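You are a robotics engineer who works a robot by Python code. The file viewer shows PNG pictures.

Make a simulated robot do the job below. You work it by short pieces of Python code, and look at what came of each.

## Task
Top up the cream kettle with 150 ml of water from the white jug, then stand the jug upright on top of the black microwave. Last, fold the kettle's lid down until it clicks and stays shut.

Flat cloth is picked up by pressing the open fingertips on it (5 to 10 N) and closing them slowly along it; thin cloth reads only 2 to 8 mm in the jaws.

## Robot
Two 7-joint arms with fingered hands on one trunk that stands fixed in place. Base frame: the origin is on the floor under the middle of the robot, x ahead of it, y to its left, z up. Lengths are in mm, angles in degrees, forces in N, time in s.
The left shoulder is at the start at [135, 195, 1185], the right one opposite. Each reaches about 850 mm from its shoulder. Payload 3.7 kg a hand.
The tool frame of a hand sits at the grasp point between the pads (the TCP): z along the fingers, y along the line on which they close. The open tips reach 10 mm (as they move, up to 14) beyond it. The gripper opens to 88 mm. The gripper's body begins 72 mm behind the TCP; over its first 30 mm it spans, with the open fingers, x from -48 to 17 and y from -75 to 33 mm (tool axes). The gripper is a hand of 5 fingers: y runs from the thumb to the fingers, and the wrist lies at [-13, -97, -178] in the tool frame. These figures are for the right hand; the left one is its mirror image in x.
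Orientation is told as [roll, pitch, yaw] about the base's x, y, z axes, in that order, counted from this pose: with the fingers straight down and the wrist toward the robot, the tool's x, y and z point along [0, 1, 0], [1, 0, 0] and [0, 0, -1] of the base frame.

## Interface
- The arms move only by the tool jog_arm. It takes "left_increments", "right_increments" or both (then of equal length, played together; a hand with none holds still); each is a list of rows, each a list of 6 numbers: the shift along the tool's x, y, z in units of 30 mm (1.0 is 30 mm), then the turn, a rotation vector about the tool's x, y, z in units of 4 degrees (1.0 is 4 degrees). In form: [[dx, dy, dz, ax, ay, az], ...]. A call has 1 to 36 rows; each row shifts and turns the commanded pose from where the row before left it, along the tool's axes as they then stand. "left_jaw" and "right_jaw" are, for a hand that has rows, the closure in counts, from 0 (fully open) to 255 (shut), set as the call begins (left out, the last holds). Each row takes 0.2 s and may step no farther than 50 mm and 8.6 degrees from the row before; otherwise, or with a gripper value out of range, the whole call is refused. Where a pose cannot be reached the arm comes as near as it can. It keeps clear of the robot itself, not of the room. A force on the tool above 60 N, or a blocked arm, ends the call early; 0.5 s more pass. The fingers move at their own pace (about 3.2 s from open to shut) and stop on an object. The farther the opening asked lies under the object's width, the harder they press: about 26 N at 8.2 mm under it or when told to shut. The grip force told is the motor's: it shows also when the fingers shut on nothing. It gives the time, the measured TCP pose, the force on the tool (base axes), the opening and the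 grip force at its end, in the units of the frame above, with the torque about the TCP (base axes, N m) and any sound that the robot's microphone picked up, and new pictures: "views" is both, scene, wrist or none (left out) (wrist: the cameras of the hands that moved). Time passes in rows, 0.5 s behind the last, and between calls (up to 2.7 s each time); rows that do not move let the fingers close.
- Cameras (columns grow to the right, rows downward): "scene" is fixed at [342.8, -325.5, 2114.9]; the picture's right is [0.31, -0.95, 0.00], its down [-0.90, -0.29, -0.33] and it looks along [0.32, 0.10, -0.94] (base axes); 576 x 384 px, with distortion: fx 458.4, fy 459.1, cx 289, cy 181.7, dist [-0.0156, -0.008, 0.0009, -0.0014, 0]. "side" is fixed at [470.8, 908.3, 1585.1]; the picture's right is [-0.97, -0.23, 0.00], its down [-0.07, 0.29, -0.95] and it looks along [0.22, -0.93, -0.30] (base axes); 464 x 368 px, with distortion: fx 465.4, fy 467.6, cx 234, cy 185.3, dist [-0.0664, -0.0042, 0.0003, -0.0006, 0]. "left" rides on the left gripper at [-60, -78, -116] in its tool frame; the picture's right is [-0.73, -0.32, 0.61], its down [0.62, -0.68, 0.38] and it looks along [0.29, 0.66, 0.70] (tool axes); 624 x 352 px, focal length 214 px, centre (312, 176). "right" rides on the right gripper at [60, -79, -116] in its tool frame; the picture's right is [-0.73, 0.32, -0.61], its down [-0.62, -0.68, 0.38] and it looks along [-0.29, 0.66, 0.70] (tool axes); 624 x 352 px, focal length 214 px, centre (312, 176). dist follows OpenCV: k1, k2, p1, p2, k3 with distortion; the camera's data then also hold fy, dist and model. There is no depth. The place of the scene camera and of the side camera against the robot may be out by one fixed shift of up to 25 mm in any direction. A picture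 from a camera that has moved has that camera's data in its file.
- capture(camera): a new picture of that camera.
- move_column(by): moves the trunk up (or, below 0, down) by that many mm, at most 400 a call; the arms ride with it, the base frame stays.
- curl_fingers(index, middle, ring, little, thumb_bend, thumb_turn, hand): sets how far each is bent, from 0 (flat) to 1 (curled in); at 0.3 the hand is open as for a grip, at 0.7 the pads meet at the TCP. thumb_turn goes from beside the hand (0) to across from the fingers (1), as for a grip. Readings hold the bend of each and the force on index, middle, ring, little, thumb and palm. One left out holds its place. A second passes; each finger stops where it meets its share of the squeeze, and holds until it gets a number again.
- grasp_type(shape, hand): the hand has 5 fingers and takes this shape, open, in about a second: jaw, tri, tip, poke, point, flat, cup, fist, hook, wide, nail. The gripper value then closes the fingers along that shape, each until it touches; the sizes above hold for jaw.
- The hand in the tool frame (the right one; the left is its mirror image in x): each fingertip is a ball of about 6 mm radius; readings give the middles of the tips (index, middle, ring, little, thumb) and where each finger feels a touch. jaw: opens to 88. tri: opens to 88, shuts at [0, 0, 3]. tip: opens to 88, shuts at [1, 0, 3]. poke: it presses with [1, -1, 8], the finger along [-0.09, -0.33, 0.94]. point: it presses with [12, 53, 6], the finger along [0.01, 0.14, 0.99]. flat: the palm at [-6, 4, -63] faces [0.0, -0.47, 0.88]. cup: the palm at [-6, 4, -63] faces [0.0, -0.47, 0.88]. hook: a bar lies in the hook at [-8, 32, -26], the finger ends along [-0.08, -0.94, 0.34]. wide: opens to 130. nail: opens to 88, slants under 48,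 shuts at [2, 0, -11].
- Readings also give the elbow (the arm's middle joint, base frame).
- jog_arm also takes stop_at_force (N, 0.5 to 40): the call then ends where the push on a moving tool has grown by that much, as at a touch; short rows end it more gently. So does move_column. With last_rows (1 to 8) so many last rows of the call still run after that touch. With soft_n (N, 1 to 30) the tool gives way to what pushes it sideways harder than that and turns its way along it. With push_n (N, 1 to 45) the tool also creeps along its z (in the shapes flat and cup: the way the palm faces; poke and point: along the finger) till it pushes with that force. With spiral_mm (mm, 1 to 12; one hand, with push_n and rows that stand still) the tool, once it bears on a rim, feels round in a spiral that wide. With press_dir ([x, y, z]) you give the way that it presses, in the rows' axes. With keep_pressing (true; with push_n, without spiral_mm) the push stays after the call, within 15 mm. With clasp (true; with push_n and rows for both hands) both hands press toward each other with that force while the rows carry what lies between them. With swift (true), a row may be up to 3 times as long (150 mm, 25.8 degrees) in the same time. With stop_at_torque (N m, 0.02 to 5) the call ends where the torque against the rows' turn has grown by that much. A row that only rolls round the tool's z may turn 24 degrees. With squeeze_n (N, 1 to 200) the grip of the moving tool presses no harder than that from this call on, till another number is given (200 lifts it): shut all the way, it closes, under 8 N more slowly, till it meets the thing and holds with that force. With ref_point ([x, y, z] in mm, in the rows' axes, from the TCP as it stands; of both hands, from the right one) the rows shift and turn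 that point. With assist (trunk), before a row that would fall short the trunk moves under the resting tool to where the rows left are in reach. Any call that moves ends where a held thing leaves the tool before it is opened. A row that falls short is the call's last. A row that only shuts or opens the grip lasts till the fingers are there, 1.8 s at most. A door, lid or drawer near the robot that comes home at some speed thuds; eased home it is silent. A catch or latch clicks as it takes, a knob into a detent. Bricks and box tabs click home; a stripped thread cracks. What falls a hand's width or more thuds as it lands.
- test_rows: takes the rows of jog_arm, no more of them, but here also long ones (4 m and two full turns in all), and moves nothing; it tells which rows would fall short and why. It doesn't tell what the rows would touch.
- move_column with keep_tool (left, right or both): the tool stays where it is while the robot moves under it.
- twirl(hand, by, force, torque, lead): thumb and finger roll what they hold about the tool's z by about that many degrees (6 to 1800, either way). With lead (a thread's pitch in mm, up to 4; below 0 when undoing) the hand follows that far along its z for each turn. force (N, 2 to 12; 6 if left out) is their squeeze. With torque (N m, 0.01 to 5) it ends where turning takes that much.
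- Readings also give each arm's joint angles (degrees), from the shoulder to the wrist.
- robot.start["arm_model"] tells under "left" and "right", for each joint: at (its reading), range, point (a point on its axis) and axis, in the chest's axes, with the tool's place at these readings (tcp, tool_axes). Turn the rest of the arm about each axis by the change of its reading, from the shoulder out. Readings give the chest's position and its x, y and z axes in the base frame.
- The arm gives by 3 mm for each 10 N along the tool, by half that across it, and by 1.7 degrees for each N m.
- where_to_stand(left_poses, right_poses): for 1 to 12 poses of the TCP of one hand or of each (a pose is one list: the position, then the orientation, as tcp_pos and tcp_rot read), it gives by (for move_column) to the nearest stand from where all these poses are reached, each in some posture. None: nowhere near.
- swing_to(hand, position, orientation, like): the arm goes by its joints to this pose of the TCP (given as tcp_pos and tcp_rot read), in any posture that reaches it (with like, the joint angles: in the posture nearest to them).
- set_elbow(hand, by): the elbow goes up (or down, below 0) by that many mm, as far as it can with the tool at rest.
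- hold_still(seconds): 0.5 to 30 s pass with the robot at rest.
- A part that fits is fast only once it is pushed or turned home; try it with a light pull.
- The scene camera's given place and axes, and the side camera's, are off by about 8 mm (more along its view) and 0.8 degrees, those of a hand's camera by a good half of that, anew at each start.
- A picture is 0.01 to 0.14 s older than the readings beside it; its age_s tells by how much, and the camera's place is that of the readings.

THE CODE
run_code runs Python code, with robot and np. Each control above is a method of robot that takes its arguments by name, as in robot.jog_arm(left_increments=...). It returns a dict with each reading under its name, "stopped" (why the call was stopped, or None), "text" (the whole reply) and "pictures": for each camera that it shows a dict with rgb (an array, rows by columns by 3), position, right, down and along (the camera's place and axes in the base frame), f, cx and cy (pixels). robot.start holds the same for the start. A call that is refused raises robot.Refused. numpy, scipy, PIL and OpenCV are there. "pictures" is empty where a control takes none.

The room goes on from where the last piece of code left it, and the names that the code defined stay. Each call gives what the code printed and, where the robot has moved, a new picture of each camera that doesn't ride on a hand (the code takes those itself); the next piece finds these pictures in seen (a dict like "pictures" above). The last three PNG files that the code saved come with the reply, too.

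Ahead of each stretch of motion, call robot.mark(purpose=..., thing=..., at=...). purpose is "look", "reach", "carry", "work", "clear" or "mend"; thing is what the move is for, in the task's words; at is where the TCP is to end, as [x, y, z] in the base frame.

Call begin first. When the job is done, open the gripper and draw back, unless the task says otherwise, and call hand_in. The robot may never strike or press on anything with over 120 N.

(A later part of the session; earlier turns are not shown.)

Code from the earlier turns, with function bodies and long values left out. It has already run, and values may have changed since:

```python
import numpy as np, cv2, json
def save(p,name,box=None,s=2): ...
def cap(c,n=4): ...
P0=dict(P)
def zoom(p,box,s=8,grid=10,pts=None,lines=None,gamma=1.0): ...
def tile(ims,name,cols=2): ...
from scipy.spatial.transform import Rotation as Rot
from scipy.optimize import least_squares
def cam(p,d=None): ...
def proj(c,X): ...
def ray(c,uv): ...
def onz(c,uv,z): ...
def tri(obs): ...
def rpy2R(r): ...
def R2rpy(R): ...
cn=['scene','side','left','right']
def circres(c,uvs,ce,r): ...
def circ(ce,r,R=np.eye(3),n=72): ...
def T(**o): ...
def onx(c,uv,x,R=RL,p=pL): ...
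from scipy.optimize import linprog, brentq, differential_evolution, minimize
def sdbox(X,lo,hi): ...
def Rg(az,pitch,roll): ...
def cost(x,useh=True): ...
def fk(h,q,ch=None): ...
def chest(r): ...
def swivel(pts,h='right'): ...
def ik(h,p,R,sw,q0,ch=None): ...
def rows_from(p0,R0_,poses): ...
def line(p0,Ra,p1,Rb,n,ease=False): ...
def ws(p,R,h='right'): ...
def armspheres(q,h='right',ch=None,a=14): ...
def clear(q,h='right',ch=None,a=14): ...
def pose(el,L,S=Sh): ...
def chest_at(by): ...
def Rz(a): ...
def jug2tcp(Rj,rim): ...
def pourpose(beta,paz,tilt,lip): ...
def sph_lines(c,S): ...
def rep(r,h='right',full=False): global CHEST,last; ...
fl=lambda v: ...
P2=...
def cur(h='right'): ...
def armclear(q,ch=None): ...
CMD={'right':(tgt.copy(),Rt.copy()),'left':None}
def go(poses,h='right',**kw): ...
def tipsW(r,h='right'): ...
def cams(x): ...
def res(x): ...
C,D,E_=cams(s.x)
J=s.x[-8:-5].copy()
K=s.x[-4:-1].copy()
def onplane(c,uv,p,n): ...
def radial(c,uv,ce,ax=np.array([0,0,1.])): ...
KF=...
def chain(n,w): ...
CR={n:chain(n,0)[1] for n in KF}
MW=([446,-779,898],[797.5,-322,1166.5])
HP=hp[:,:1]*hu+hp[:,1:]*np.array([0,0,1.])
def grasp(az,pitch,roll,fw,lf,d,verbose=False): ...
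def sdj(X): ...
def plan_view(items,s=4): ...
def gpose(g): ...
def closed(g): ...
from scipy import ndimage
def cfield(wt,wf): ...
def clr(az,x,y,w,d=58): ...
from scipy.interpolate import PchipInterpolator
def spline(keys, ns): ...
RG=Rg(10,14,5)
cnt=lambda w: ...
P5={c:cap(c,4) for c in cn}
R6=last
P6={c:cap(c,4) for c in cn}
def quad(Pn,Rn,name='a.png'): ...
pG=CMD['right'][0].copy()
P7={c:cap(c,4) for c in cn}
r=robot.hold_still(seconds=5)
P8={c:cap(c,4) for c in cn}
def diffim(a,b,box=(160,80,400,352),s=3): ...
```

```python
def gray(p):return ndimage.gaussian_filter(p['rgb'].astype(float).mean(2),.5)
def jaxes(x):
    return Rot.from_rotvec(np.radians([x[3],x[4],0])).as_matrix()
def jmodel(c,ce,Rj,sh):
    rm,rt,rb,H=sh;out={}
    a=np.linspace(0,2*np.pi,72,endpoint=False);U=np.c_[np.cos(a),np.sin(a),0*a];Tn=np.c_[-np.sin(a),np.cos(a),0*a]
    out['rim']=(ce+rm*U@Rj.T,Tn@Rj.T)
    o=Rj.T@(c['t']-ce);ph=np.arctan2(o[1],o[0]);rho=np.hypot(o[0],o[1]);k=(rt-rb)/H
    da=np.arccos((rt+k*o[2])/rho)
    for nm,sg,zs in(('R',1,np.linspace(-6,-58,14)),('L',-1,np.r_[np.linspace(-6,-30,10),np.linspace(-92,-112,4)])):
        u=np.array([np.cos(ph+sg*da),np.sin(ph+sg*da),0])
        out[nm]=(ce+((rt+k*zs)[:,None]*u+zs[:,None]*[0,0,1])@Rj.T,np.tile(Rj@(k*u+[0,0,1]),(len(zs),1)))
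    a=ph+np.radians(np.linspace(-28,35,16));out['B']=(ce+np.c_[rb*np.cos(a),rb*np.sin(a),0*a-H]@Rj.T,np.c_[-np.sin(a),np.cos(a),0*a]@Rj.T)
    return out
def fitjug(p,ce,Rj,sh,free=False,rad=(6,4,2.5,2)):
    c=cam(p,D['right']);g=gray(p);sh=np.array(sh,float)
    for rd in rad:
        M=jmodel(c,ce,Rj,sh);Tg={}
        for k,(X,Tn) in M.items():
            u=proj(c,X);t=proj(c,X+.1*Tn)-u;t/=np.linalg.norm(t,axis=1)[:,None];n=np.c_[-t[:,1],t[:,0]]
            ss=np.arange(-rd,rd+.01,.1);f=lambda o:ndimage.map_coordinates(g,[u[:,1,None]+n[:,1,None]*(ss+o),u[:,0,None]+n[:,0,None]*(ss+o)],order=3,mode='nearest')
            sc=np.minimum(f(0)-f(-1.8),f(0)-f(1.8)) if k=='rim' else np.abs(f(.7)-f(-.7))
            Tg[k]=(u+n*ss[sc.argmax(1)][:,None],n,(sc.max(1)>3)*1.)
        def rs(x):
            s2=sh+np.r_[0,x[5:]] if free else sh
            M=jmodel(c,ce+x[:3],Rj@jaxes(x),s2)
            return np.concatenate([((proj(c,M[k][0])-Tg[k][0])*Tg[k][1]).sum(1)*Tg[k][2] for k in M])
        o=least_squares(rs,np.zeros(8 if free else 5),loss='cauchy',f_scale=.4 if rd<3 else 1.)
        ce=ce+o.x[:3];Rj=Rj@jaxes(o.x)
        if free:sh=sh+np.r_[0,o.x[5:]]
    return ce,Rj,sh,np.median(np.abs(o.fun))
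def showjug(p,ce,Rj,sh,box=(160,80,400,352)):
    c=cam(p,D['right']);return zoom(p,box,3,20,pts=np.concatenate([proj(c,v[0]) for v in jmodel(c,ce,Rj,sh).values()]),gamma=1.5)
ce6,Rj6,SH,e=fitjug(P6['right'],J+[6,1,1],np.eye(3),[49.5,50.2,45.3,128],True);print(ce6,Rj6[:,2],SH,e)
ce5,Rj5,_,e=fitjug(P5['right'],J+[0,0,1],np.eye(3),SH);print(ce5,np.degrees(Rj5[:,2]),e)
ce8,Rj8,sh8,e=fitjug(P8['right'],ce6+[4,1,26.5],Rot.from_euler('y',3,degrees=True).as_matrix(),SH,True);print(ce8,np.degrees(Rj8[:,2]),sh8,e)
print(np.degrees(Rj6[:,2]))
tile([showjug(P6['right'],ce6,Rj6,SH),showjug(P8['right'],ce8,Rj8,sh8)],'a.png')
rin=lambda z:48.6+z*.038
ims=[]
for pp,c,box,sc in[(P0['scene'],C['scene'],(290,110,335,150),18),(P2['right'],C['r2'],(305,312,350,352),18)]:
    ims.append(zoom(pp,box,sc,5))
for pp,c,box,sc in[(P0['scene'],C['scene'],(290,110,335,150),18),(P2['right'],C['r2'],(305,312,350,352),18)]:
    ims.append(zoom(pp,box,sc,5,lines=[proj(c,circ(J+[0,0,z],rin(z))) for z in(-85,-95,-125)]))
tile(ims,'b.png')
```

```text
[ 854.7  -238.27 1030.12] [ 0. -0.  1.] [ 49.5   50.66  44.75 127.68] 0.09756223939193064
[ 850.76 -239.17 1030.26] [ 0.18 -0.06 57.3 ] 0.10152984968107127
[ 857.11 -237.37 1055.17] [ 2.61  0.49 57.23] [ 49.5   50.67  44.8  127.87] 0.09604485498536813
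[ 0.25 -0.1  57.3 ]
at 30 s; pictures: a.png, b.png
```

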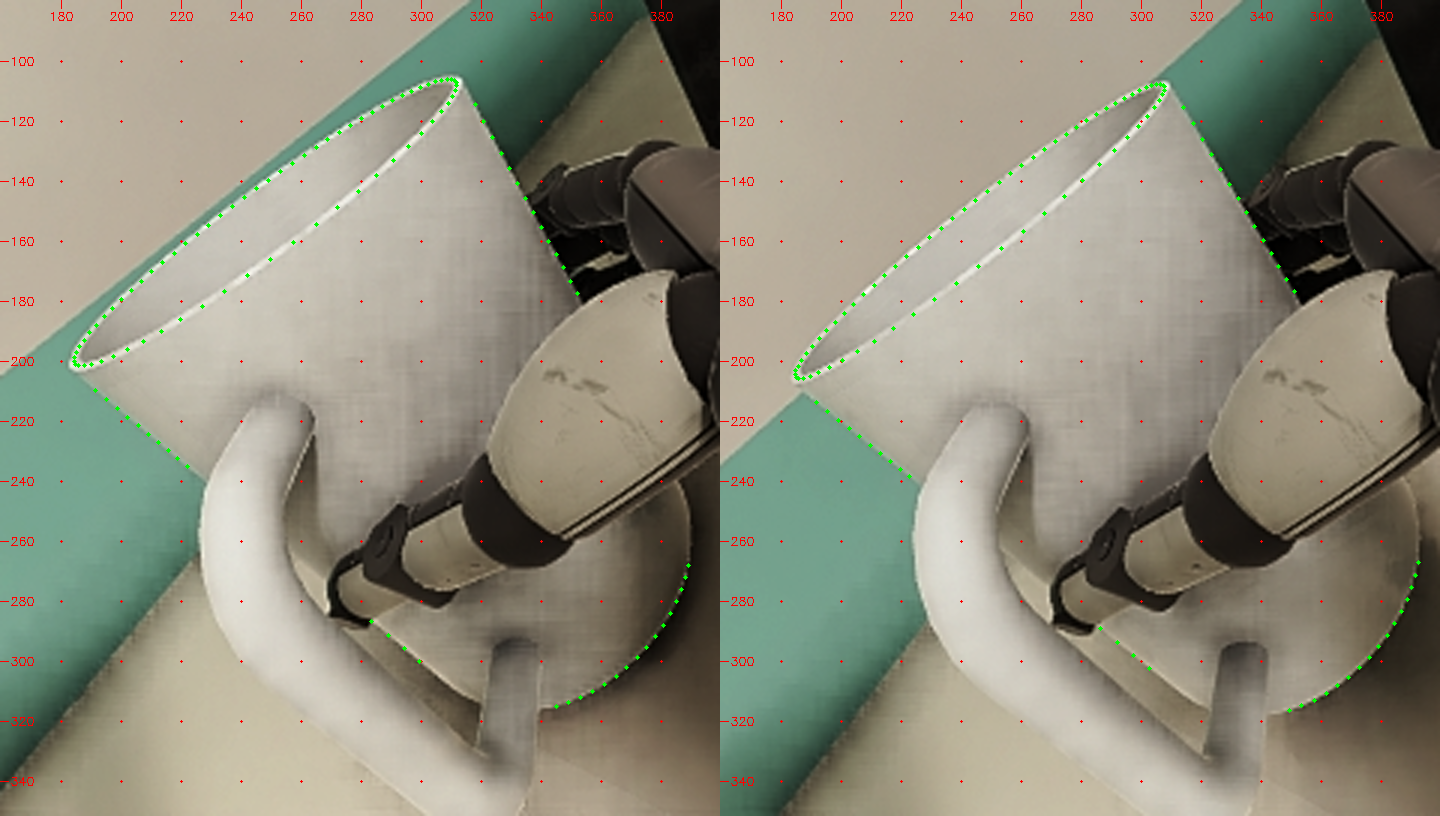

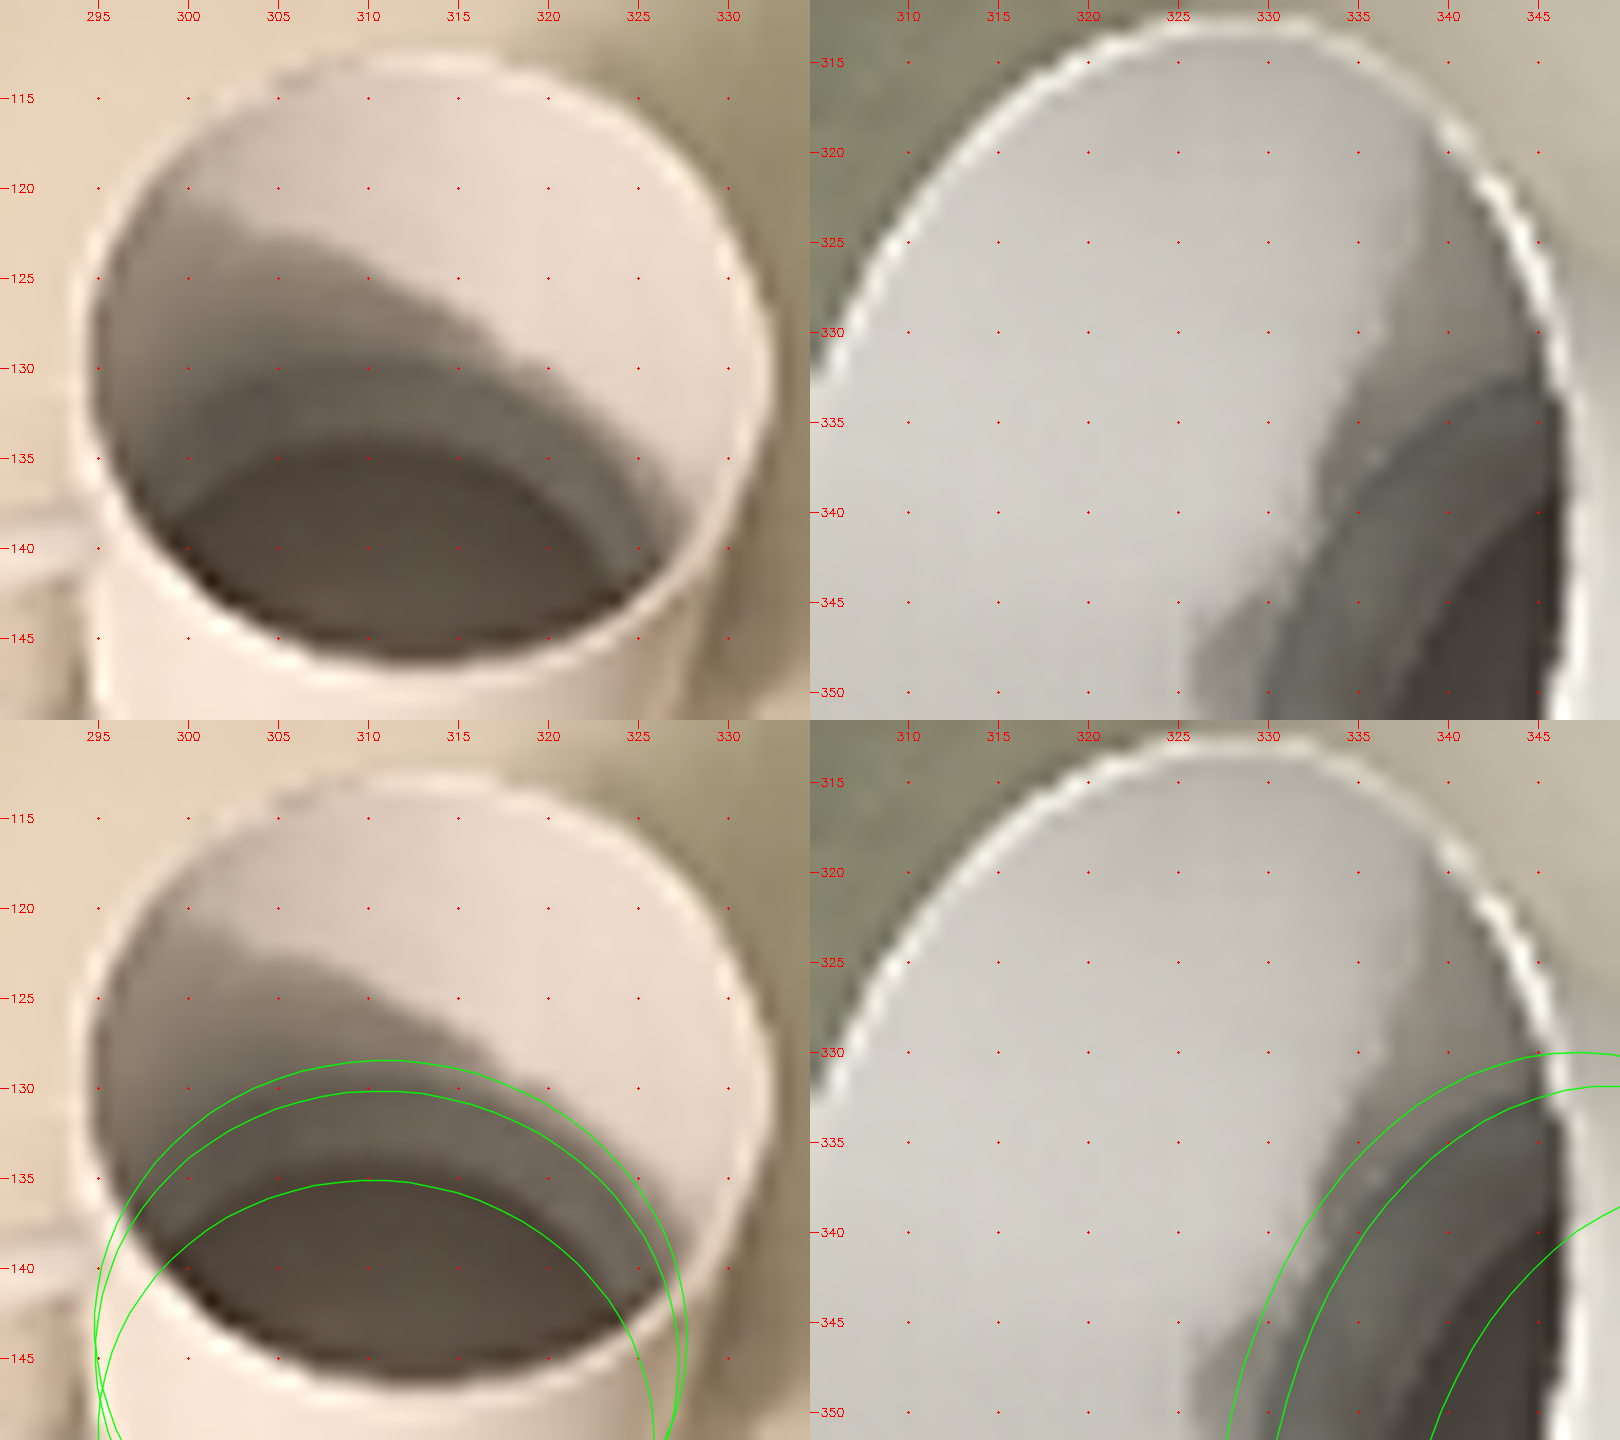

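```python
SH=np.array([49.5,50.66,44.78,127.8])
def vol(tilt,head=0,H=125,rt=48.5,k=.046):
    t=np.radians(tilt);z=-(np.arange(500)+.5)*H/500;r=rt+k*z
    x0=np.clip((rt+(z*np.cos(t)-head)/np.sin(t))/r,-1,1)
    return (r*r*(np.arccos(x0)-x0*np.sqrt(1-x0*x0))).sum()*H/500/1000
for t in (50,55,58,60,62,64,66,68,70,72,74,76,77,78,79,80,82,84):print(t,round(vol(t)),round(vol(t,1.5)),round(vol(t,3)))
def sethold(ce,Rj):
    global HOLD
    p,R=cur();HOLD=(R.T@(ce-p),R.T@Rj)
sethold(ce8,Rj8);print(HOLD)
def jug2tcp(Rj,rim):
    R=Rj@HOLD[1].T;return np.array(rim)-R@HOLD[0],R
def tcp2jug(p,R):return p+R@HOLD[0],R@HOLD[1]
print('lid');la=T(scene=(222,55.5),side=(152.3,205.3),left=(351,58.7),right=(210.5,41.5));lb=T(side=(187.3,207.3),right=(184.5,51.5))
HG=np.array([831,-20,1113.]);ld=np.array([0,17,103.]);ld/=np.linalg.norm(ld)
LID=np.array([HG+[a,0,0]+ld*b for a in range(-60,61,5) for b in range(0,106,5) if a*a+(b-62)**2<=61**2]+[[828,-30,1194],[828,-36,1194]])
KET=np.concatenate([circ(K-[0,0,z],60+z*.08) for z in range(0,200,8)]+[np.linspace([828,124,1112],K+[sx*42,42,0],10) for sx in(-1,1)]+[np.linspace([830,-20,1110],[830,-85,1100],10),np.linspace([830,-90,1095],[830,-94,970],16),[[725,-15,940]]])
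from scipy.spatial import cKDTree
TL,TK=cKDTree(LID),cKDTree(KET)
JP=np.concatenate([circ([0,0,-z],50.7-.046*z,n=36) for z in range(0,129,8)]+[HP+[0,0,0]]);JR=np.r_[np.zeros(len(JP)-len(HP)),np.full(len(HP),6)]
HPt=np.concatenate([chain(n,88)[0] for n in KF]+[[(64,-86,-124),(-13,-35,-100),(-13,0,-85),(-38,0,-82),(-13,-61,-130),(-13,-97,-178)]]);HPr=np.concatenate([CR[n] for n in KF]+[[20,30,28,12,42,42]])
def pathcheck(pth,sw=None,step=1):
    q=np.array(last['right_joint angles']);sw=swivel(fk('right',q)[0]) if sw is None else sw
    for i,(p,R) in enumerate(pth):
        q,e=ik('right',p,R,sw,q)
        if i%step and i!=len(pth)-1:continue
        ce,Rj=tcp2jug(p,R);X=JP@Rj.T+ce;Y=HPt@R.T+p
        f=lambda T_:(int((T_.query(X)[0]-JR).min()),int((T_.query(Y)[0]-HPr).min()))
        print(i,p.round(),'tilt',round(np.degrees(np.arccos(min(1,Rj[2,2])))),'lid',f(TL),'ket',f(TK),'mw',int((sdbox(X,*MW)-JR).min()),int((sdbox(Y,*MW)-HPr).min()),'arm',np.round(armclear(q)),q.round(),round(e))
BETA,PAZ=285,-50
pd=np.array([np.cos(np.radians(PAZ)),np.sin(np.radians(PAZ)),0]);LIP=K-12*pd
pathcheck([pourpose(BETA,PAZ,t,LIP+[0,0,h]) for t,h in[(45,70),(55,58),(62,50),(70,43),(78,37),(82,36)]])
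```

```text
50 424 440 455
55 354 370 387
58 307 324 341
60 277 294 311
62 248 264 280
64 219 235 251
66 192 207 223
68 166 180 195
70 141 155 169
72 118 131 145
74 96 108 121
76 75 87 99
77 66 77 89
78 57 67 79
79 48 58 69
80 40 49 60
82 25 33 43
84 12 19 28
(array([58.4 ,  9.02, -2.15]), array([[ 0.18,  0.12,  0.98],
       [ 0.17, -0.98,  0.09],
       [ 0.97,  0.15, -0.2 ]]))
lid
[ 872.51   -4.38 1215.27] [('scene', array([ 0.3 , -0.13])), ('side', array([0.52, 0.51])), ('left', array([-0.37, -0.17])), ('right', array([ 0.01, -0.22]))]
[ 788.09   -2.09 1217.38] [('side', array([1.08, 1.16])), ('right', array([ 1.04, -1.18]))]
0 [ 766.  107. 1178.] tilt 45 lid (42, 51) ket (18, 15) mw 359 347 arm [161. 153.] [ 70. -11. -32.  70.   1. -76. 144.] 0
1 [ 767.  106. 1180.] tilt 55 lid (41, 49) ket (22, 19) mw 356 338 arm [154. 164.] [ 72. -10. -31.  68.   9. -78. 148.] 0
2 [ 768.  105. 1181.] tilt 62 lid (39, 47) ket (23, 19) mw 354 330 arm [149. 171.] [ 73.  -9. -30.  67.  16. -78. 151.] 0
3 [ 770.  102. 1185.] tilt 70 lid (37, 43) ket (26, 21) mw 351 319 arm [142. 181.] [ 75.  -8. -28.  64.  23. -79. 154.] 0
4 [ 774.   98. 1189.] tilt 78 lid (32, 39) ket (27, 24) mw 348 307 arm [134. 191.] [ 77.  -7. -27.  61.  30. -78. 156.] 0
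5 [ 775.   96. 1192.] tilt 82 lid (30, 36) ket (30, 27) mw 346 300 arm [131. 197.] [ 78.  -7. -27.  59.  34. -78. 157.] 0
at 30 s; pictures: none, as the robot has not moved
```

```python
hh=lambda t:np.interp(t,[45,55,62,70,78,82],[68,55,47,39,32,30])
pp_=lambda t,dz=0:pourpose(BETA,PAZ,t,LIP+[0,0,hh(t)+dz])
up=lambda yaw,t=0:pourpose(BETA,BETA+yaw,t,[0,0,0])[1]
keys=[CMD['right'],([825,-212,1060],up(0)),([735,-150,1140],up(5)),([678,-55,1180],up(12)),([678,50,1195],up(20,8)),([722,103,1192],up(25,28)),pp_(52)]
pth=spline(keys,[4,4,4,4,5,6])
pathcheck(pth)
print(robot.test_rows(right_increments=rows_from(*CMD['right'],pth))['text'])
```

```text
0 [ 842. -233. 1012.] tilt 2 lid (166, 142) ket (75, 85) mw 52 25 arm [58. 58.] [ 54.   8. -23.  54. -52. -44. 152.] 0
1 [ 838. -228. 1027.] tilt 1 lid (155, 136) ket (71, 79) mw 54 29 arm [59. 63.] [ 53.   8. -23.  58. -51. -46. 150.] 0
2 [ 832. -220. 1043.] tilt 0 lid (143, 130) ket (68, 73) mw 58 35 arm [61. 68.] [ 52.   8. -24.  62. -49. -48. 148.] 0
3 [ 825. -212. 1060.] tilt 0 lid (131, 125) ket (65, 66) mw 63 43 arm [63. 74.] [ 52.   8. -24.  66. -47. -51. 145.] 0
4 [ 810. -201. 1080.] tilt 0 lid (119, 124) ket (64, 61) mw 70 54 arm [66. 76.] [ 50.   9. -24.  74. -44. -55. 140.] 0
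5 [ 785. -186. 1102.] tilt 0 lid (110, 117) ket (56, 66) mw 83 68 arm [70. 79.] [ 48.   9. -25.  83. -41. -60. 134.] 0
6 [ 757. -169. 1123.] tilt 0 lid (97, 106) ket (55, 85) mw 101 85 arm [77. 83.] [ 46.  10. -25.  92. -38. -64. 130.] 0
7 [ 735. -150. 1140.] tilt 0 lid (91, 98) ket (58, 108) mw 121 102 arm [86. 86.] [ 45.   9. -26.  98. -37. -68. 126.] 0
8 [ 716. -129. 1153.] tilt 0 lid (78, 93) ket (66, 118) mw 142 123 arm [96. 88.] [ 45.   9. -28. 103. -36. -72. 124.] 0
9 [ 698. -106. 1164.] tilt 0 lid (66, 94) ket (78, 123) mw 167 146 arm [105.  89.] [ 44.   7. -30. 107. -36. -75. 122.] 0
10 [ 684.  -80. 1173.] tilt 0 lid (56, 100) ket (79, 128) mw 193 171 arm [112.  89.] [ 45.   6. -32. 109. -36. -78. 121.] 0
11 [ 678.  -55. 1180.] tilt 0 lid (46, 105) ket (68, 130) mw 219 196 arm [120.  88.] [ 46.   4. -34. 109. -36. -79. 121.] 0
12 [ 678.  -27. 1185.] tilt 1 lid (37, 88) ket (55, 128) mw 247 223 arm [128.  87.] [ 48.   2. -36. 107. -36. -79. 121.] 0
13 [ 678.    2. 1190.] tilt 3 lid (36, 71) ket (46, 112) mw 277 252 arm [138.  88.] [ 50.  -1. -37. 105. -35. -80. 122.] 0
14 [ 678.   30. 1194.] tilt 5 lid (44, 62) ket (44, 100) mw 305 279 arm [147.  91.] [ 51.  -4. -39. 103. -33. -81. 124.] 0
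15 [ 678.   50. 1195.] tilt 8 lid (55, 63) ket (47, 93) mw 325 299 arm [154.  94.] [ 53.  -5. -39. 101. -31. -82. 125.] 0
16 [ 681.   65. 1195.] tilt 11 lid (60, 65) ket (49, 85) mw 338 314 arm [159.  98.] [ 54.  -7. -39.  99. -29. -82. 127.] 0
17 [ 690.   79. 1194.] tilt 15 lid (60, 65) ket (49, 76) mw 349 328 arm [163. 103.] [ 56.  -8. -39.  96. -25. -82. 130.] 0
18 [ 701.   91. 1194.] tilt 19 lid (58, 67) ket (47, 66) mw 357 338 arm [165. 110.] [ 58.  -9. -38.  92. -21. -82. 132.] 0
19 [ 712.   99. 1193.] tilt 24 lid (54, 67) ket (45, 57) mw 362 344 arm [167. 117.] [ 61. -10. -37.  88. -17. -81. 134.] 0
20 [ 722.  103. 1192.] tilt 28 lid (51, 65) ket (42, 49) mw 364 347 arm [166. 124.] [ 62. -11. -36.  85. -14. -81. 136.] 0
21 [ 730.  104. 1191.] tilt 32 lid (46, 62) ket (39, 43) mw 362 348 arm [164. 130.] [ 64. -11. -35.  82. -10. -80. 138.] 0
22 [ 738.  105. 1189.] tilt 36 lid (43, 60) ket (36, 37) mw 361 348 arm [162. 136.] [ 65. -11. -34.  80.  -6. -80. 140.] 0
23 [ 745.  106. 1186.] tilt 40 lid (42, 58) ket (32, 31) mw 360 348 arm [161. 141.] [ 67. -10. -33.  77.  -3. -79. 142.] 0
24 [ 753.  106. 1183.] tilt 44 lid (41, 56) ket (28, 26) mw 359 347 arm [159. 147.] [ 68. -10. -33.  75.   0. -79. 144.] 0
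25 [ 760.  107. 1180.] tilt 48 lid (41, 53) ket (24, 21) mw 358 344 arm [157. 153.] [ 70. -10. -32.  72.   4. -78. 145.] 0
26 [ 766.  107. 1176.] tilt 52 lid (42, 50) ket (19, 16) mw 357 341 arm [156. 159.] [ 71. -10. -31.  69.   7. -77. 147.] 0
every row is in reach
right fingertips at the last pose, as now bent (base frame): [[788.0, 75.0, 1142.0], [781.0, 85.0, 1133.0], [768.0, 90.0, 1127.0], [750.0, 85.0, 1123.0], [749.0, 136.0, 1210.0]]
at 30 s; pictures: scene, side
```

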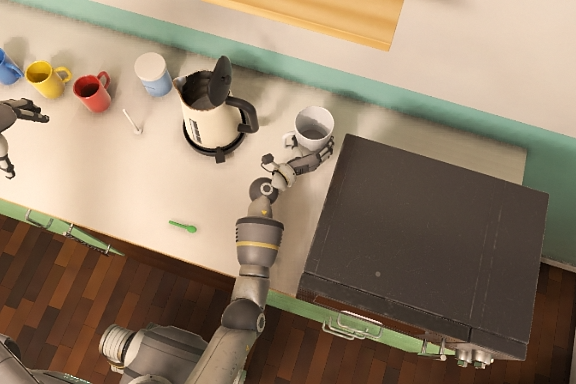

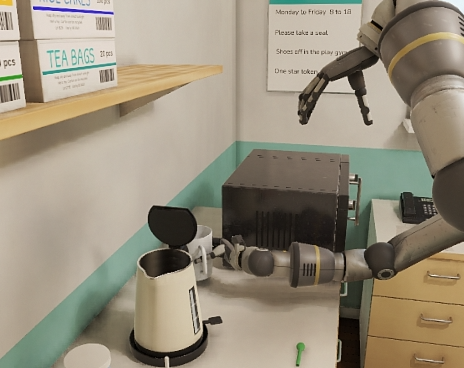

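```python
def spline(keys,ns,ein=0,eout=0):
    t=np.r_[0,np.cumsum(ns)];pp=PchipInterpolator(t,np.array([k[0] for k in keys],float))
    Ra=keys[0][1];rv=PchipInterpolator(t,np.array([Rot.from_matrix(k[1]@Ra.T).as_rotvec() for k in keys]))
    w=np.r_[np.arange(1,ein+1)/(ein+1),np.ones(max(0,int(round(t[-1]-ein/2-eout/2)))),np.arange(eout,0,-1)/(eout+1)]
    tt=np.minimum(np.cumsum(w)/w.sum()*t[-1],t[-1])
    return [(pp(i),Rot.from_rotvec(rv(i)).as_matrix()@Ra) for i in tt]
keys[-1]=pp_(50,3)
pth=spline(keys,[4,4,4,4,5,6],2,4);print(len(pth))
r=go(pth)
def look(n=3):
    Pn={c:cap(c,n) for c in cn}
    ce,Rj=tcp2jug(*cur());c0,R0_=ce,Rj
    ce,Rj,_,e=fitjug(Pn['right'],ce,Rj,SH,rad=(8,6,4,2.5,2))
    ax=Rj[:,2];dn=np.array([0,0,-1.])+ax*ax[2];dn/=np.linalg.norm(dn)
    print('tilt',round(np.degrees(np.arccos(ax[2])),2),'paz',round(np.degrees(np.arctan2(ax[1],ax[0])),1),'lip-K',ce+50*dn-K,'shift in hand',ce-c0,np.degrees(R0_.T@ax)[:2],'fit',round(e,2))
    return Pn,ce,Rj
def pourview(Pn,ce,Rj,name='a.png'):
    c=cam(Pn['right'],D['right'])
    tile([zoom(Pn['right'],(140,0,440,300),3,20,pts=np.concatenate([proj(c,v[0])[::3] for v in jmodel(c,ce,Rj,SH).values()])),zoom(Pn['scene'],(130,45,240,155),8),zoom(Pn['side'],(120,195,250,345),6),zoom(Pn['left'],(300,60,420,180),7)],name)
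P9,ce9,Rj9=look();pourview(P9,ce9,Rj9)
```

```text
30
{'stopped': None, 'time_s': 36.6, 'right_tcp_pos': [766.3, 107.8, 1179.3], 'right_tcp_rot': [72.6, 44.5, -57.6], 'right_force': [-0.2, 0.8, -2.9], 'right_wrist_torque': [-0.05, 0.01, -0.02], 'right_gripper_width': 87.0, 'right_grip_force': 25.8, 'right_shape': 'wide', 'right_bend': [0.31, 0.31, 0.33, 0.34, 0.38, 0.98], 'right_finger forces': [6.8, 9.9, 5.2, 0.0, 20.0, 0.0], 'right_fingertips': [[3.2, 51.3, 0.3], [-9.7, 49.8, 3.7], [-23.7, 46.3, 0.9], [-36.3, 46.0, -15.4], [0.3, -48.2, 1.6]], 'right_touch': [[4.8, 48.1, 0.2], [-9.0, 45.9, 3.7], [-22.1, 42.9, 2.6], None, [0.0, -41.7, -4.1]], 'right_joint angles': [79.3, -1.3, -49.7, 68.8, 20.7, -74.1, 159.4], 'right_elbow': [411.1, -166.5, 1151.7], "right joints allow a turn about the tool's z of": [80.0, -130.0], 'trunk travel left (down, up)': [-260.0, 155.0], 'chest position': [74.5, -0.4, 1245.2]}
swivel 45.9 fk err [ 1.46 -0.58  0.81] {}
track err [0.12 0.87 0.03] [-0.18  0.15  0.12]
tilt 50.05 paz -52.4 lip-K [-8.24  8.96 64.99] shift in hand [ 0.26 -0.47  0.49] [-1.98 -0.6 ] fit 0.09
at 37 s; pictures: scene, side, a.png
```

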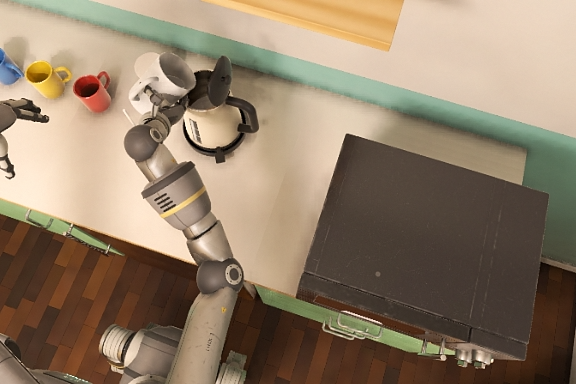

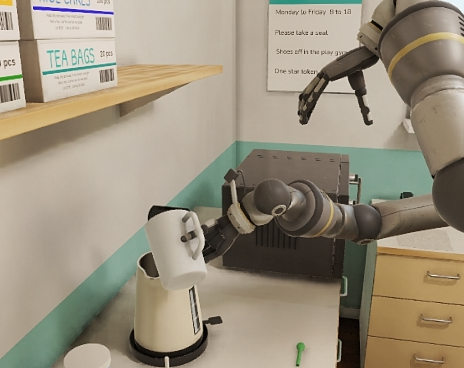

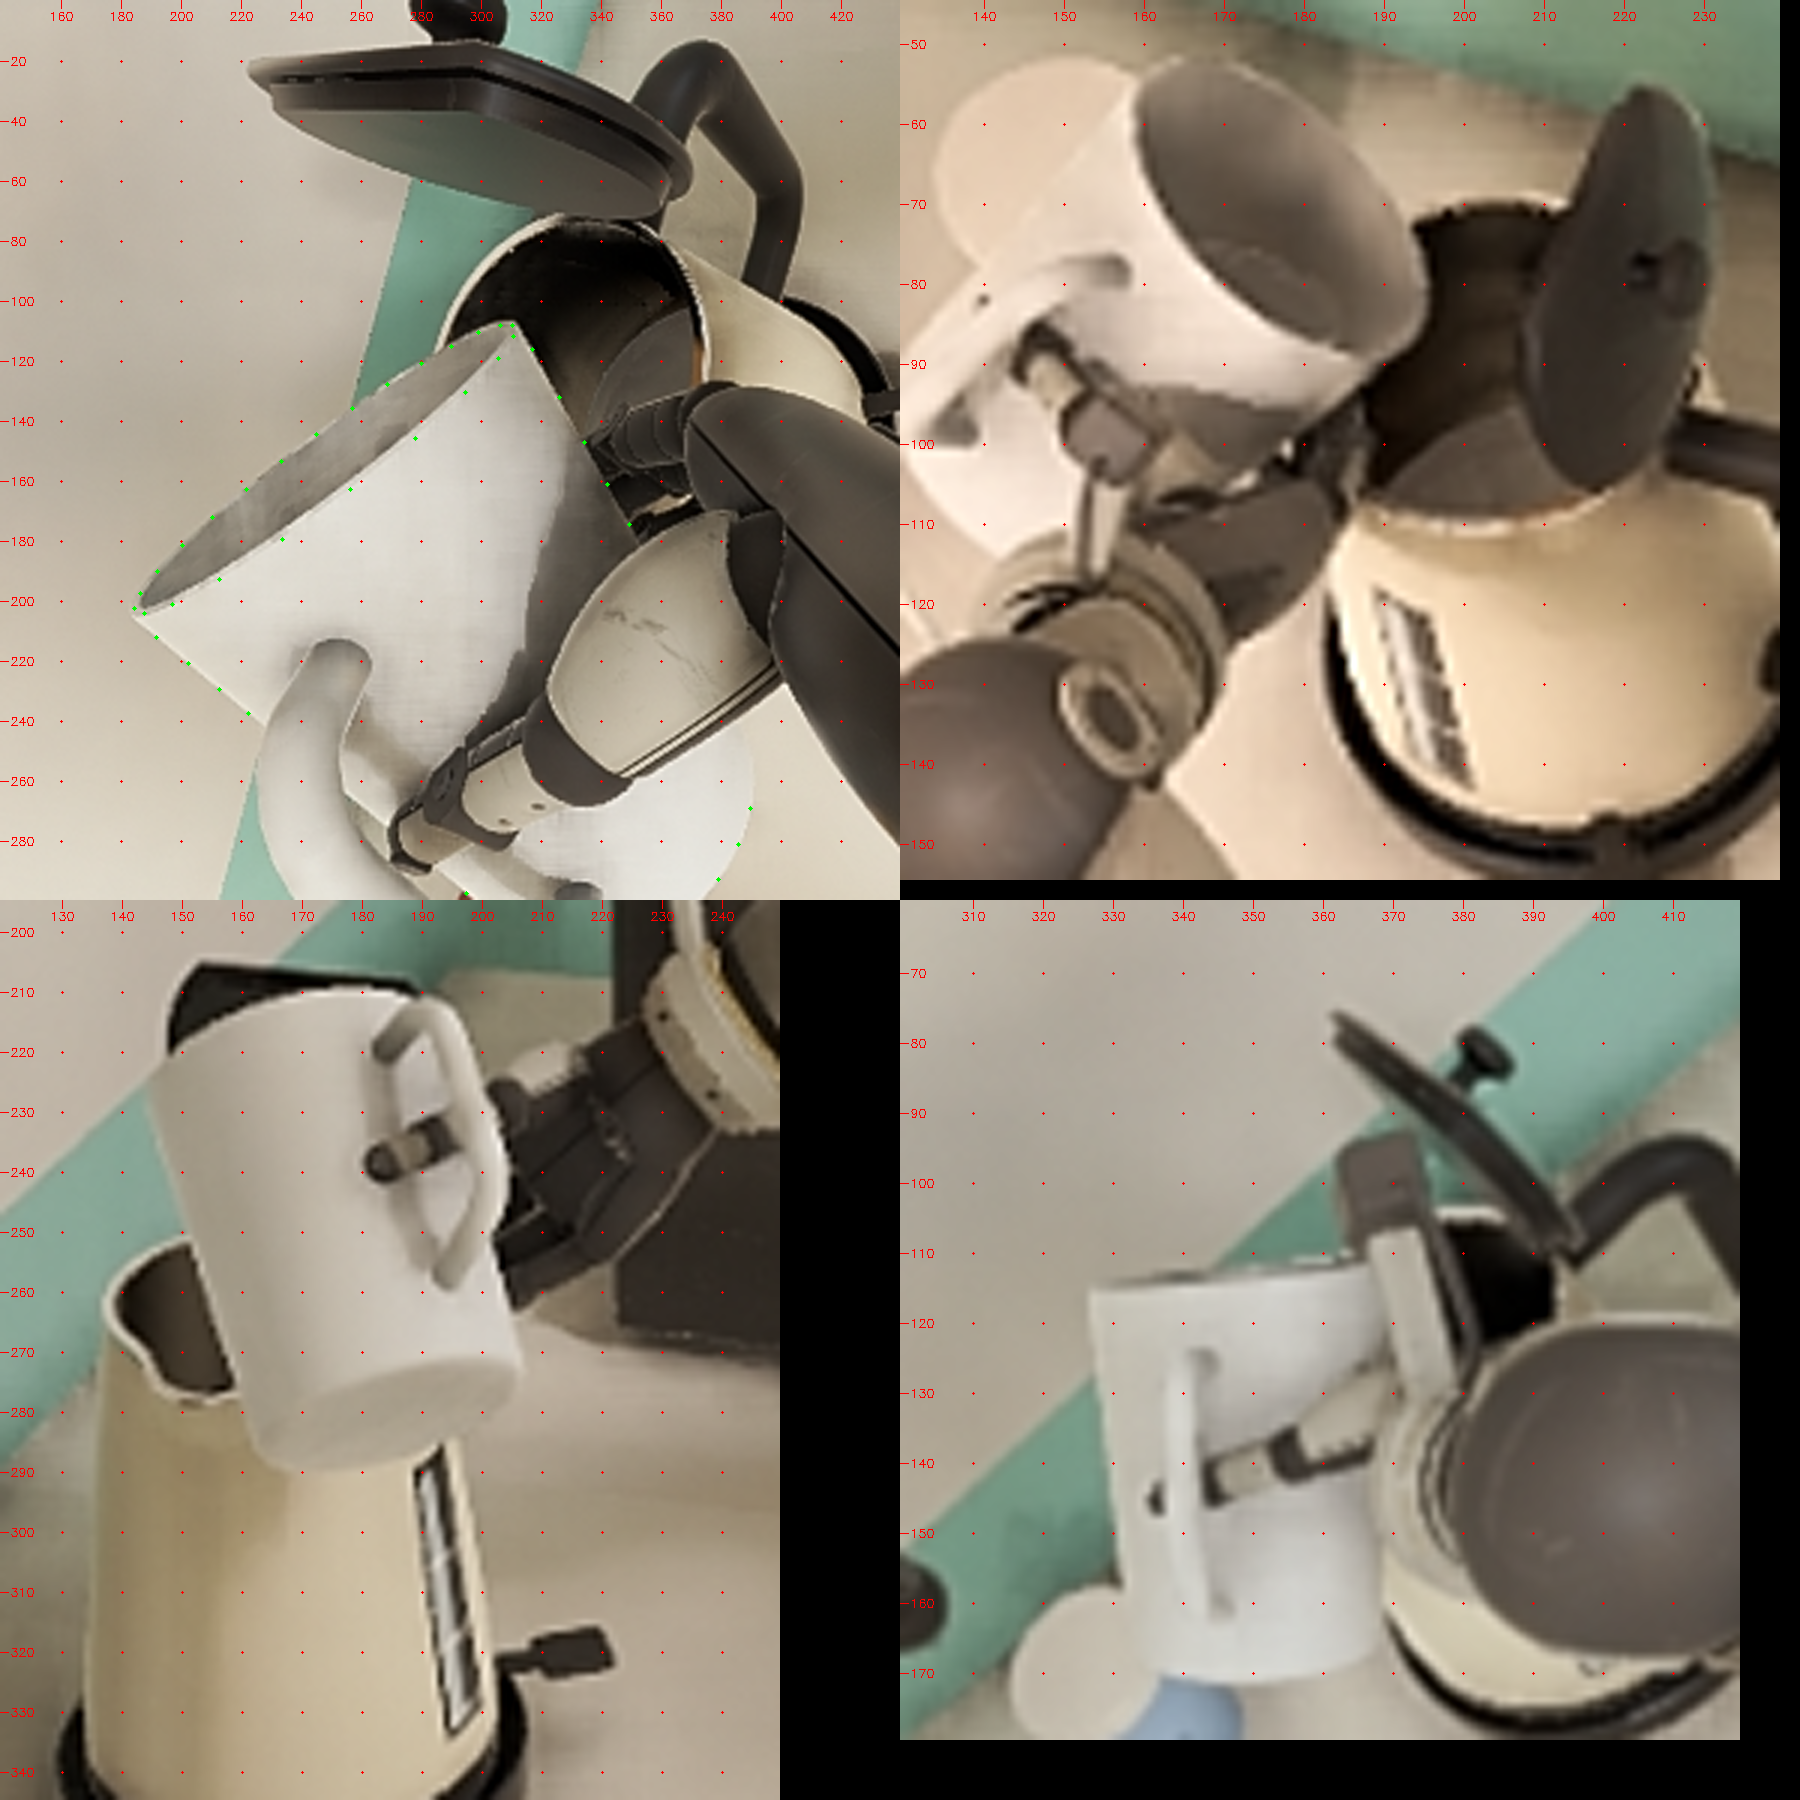

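```python
robot.mark(purpose='work',thing='pour 150 ml of water from the white jug into the cream kettle',at=[774,98,1184])
r=robot.hold_still(seconds=12);rep(r)
P9,ce9,Rj9=look(6);sethold(ce9,Rj9)
def waterline(ce,Rj,V):
    ax=Rj[:,2];t=np.degrees(np.arccos(ax[2]));h=brentq(lambda h:vol(t,h)-V,-130,30)
    z0=ce[2]-48.5*np.sin(np.radians(t))+h;a=np.linspace(0,2*np.pi,145);U=np.c_[np.cos(a),np.sin(a),0*a]@Rj.T
    z=(z0-ce[2]-48.5*U[:,2])/(ax[2]+.046*U[:,2]);z=np.clip(z,-125,0)
    return ce+(48.5+.046*z)[:,None]*U+z[:,None]*ax
c=cam(P9['right'],D['right']);box=(155,48,200,95)
tile([zoom(P9['scene'],box,18,5,gamma=.8),zoom(P9['scene'],box,18,5,gamma=.8,lines=[proj(C['scene'],circ(ce9,49.5,Rj9))]+[proj(C['scene'],waterline(ce9,Rj9,V_)) for V_ in(160,200,240)]),
zoom(P9['right'],(275,55,425,175),6,10,gamma=.6,lines=[proj(c,circ(K,60))]),zoom(P9['side'],(178,280,210,340),14,5)],'a.png')
```

```text
{'stopped': None, 'time_s': 49.2, 'right_tcp_pos': [766.0, 107.7, 1179.5], 'right_tcp_rot': [72.9, 44.4, -57.6], 'right_force': [-0.1, 0.2, -3.1], 'right_mean force': [0.03, -0.05, -2.9], 'right_wrist_torque': [-0.08, -0.01, 0.0], 'right_gripper_width': 86.3, 'right_grip_force': 25.6, 'right_shape': 'wide', 'right_bend': [0.31, 0.31, 0.33, 0.34, 0.4, 0.98], 'right_finger forces': [7.2, 11.3, 4.7, 0.1, 21.4, 0.1], 'right_fingertips': [[5.8, 51.2, 0.4], [-9.7, 49.8, 3.7], [-23.4, 46.5, 1.7], [-36.3, 46.0, -15.4], [-1.8, -48.0, 1.8]], 'right_touch': [[4.9, 48.1, 0.4], [-9.2, 46.0, 5.2], [-22.1, 43.6, 1.9], None, [0.1, -42.5, -3.3]], 'right_joint angles': [79.3, -1.3, -49.7, 68.8, 20.6, -74.1, 159.4], 'right_elbow': [411.1, -166.5, 1151.7], 'trunk travel left (down, up)': [-260.0, 155.0], 'chest position': [74.3, -0.4, 1245.3]}
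swivel 45.9 fk err [ 1.72 -0.7   1.09] {}
tilt 49.65 paz -52.5 lip-K [-8.25  9.11 65.46] shift in hand [0.68 0.17 0.39] [-1.81 -0.27] fit 0.08
at 49 s; pictures: scene, side, a.png
```

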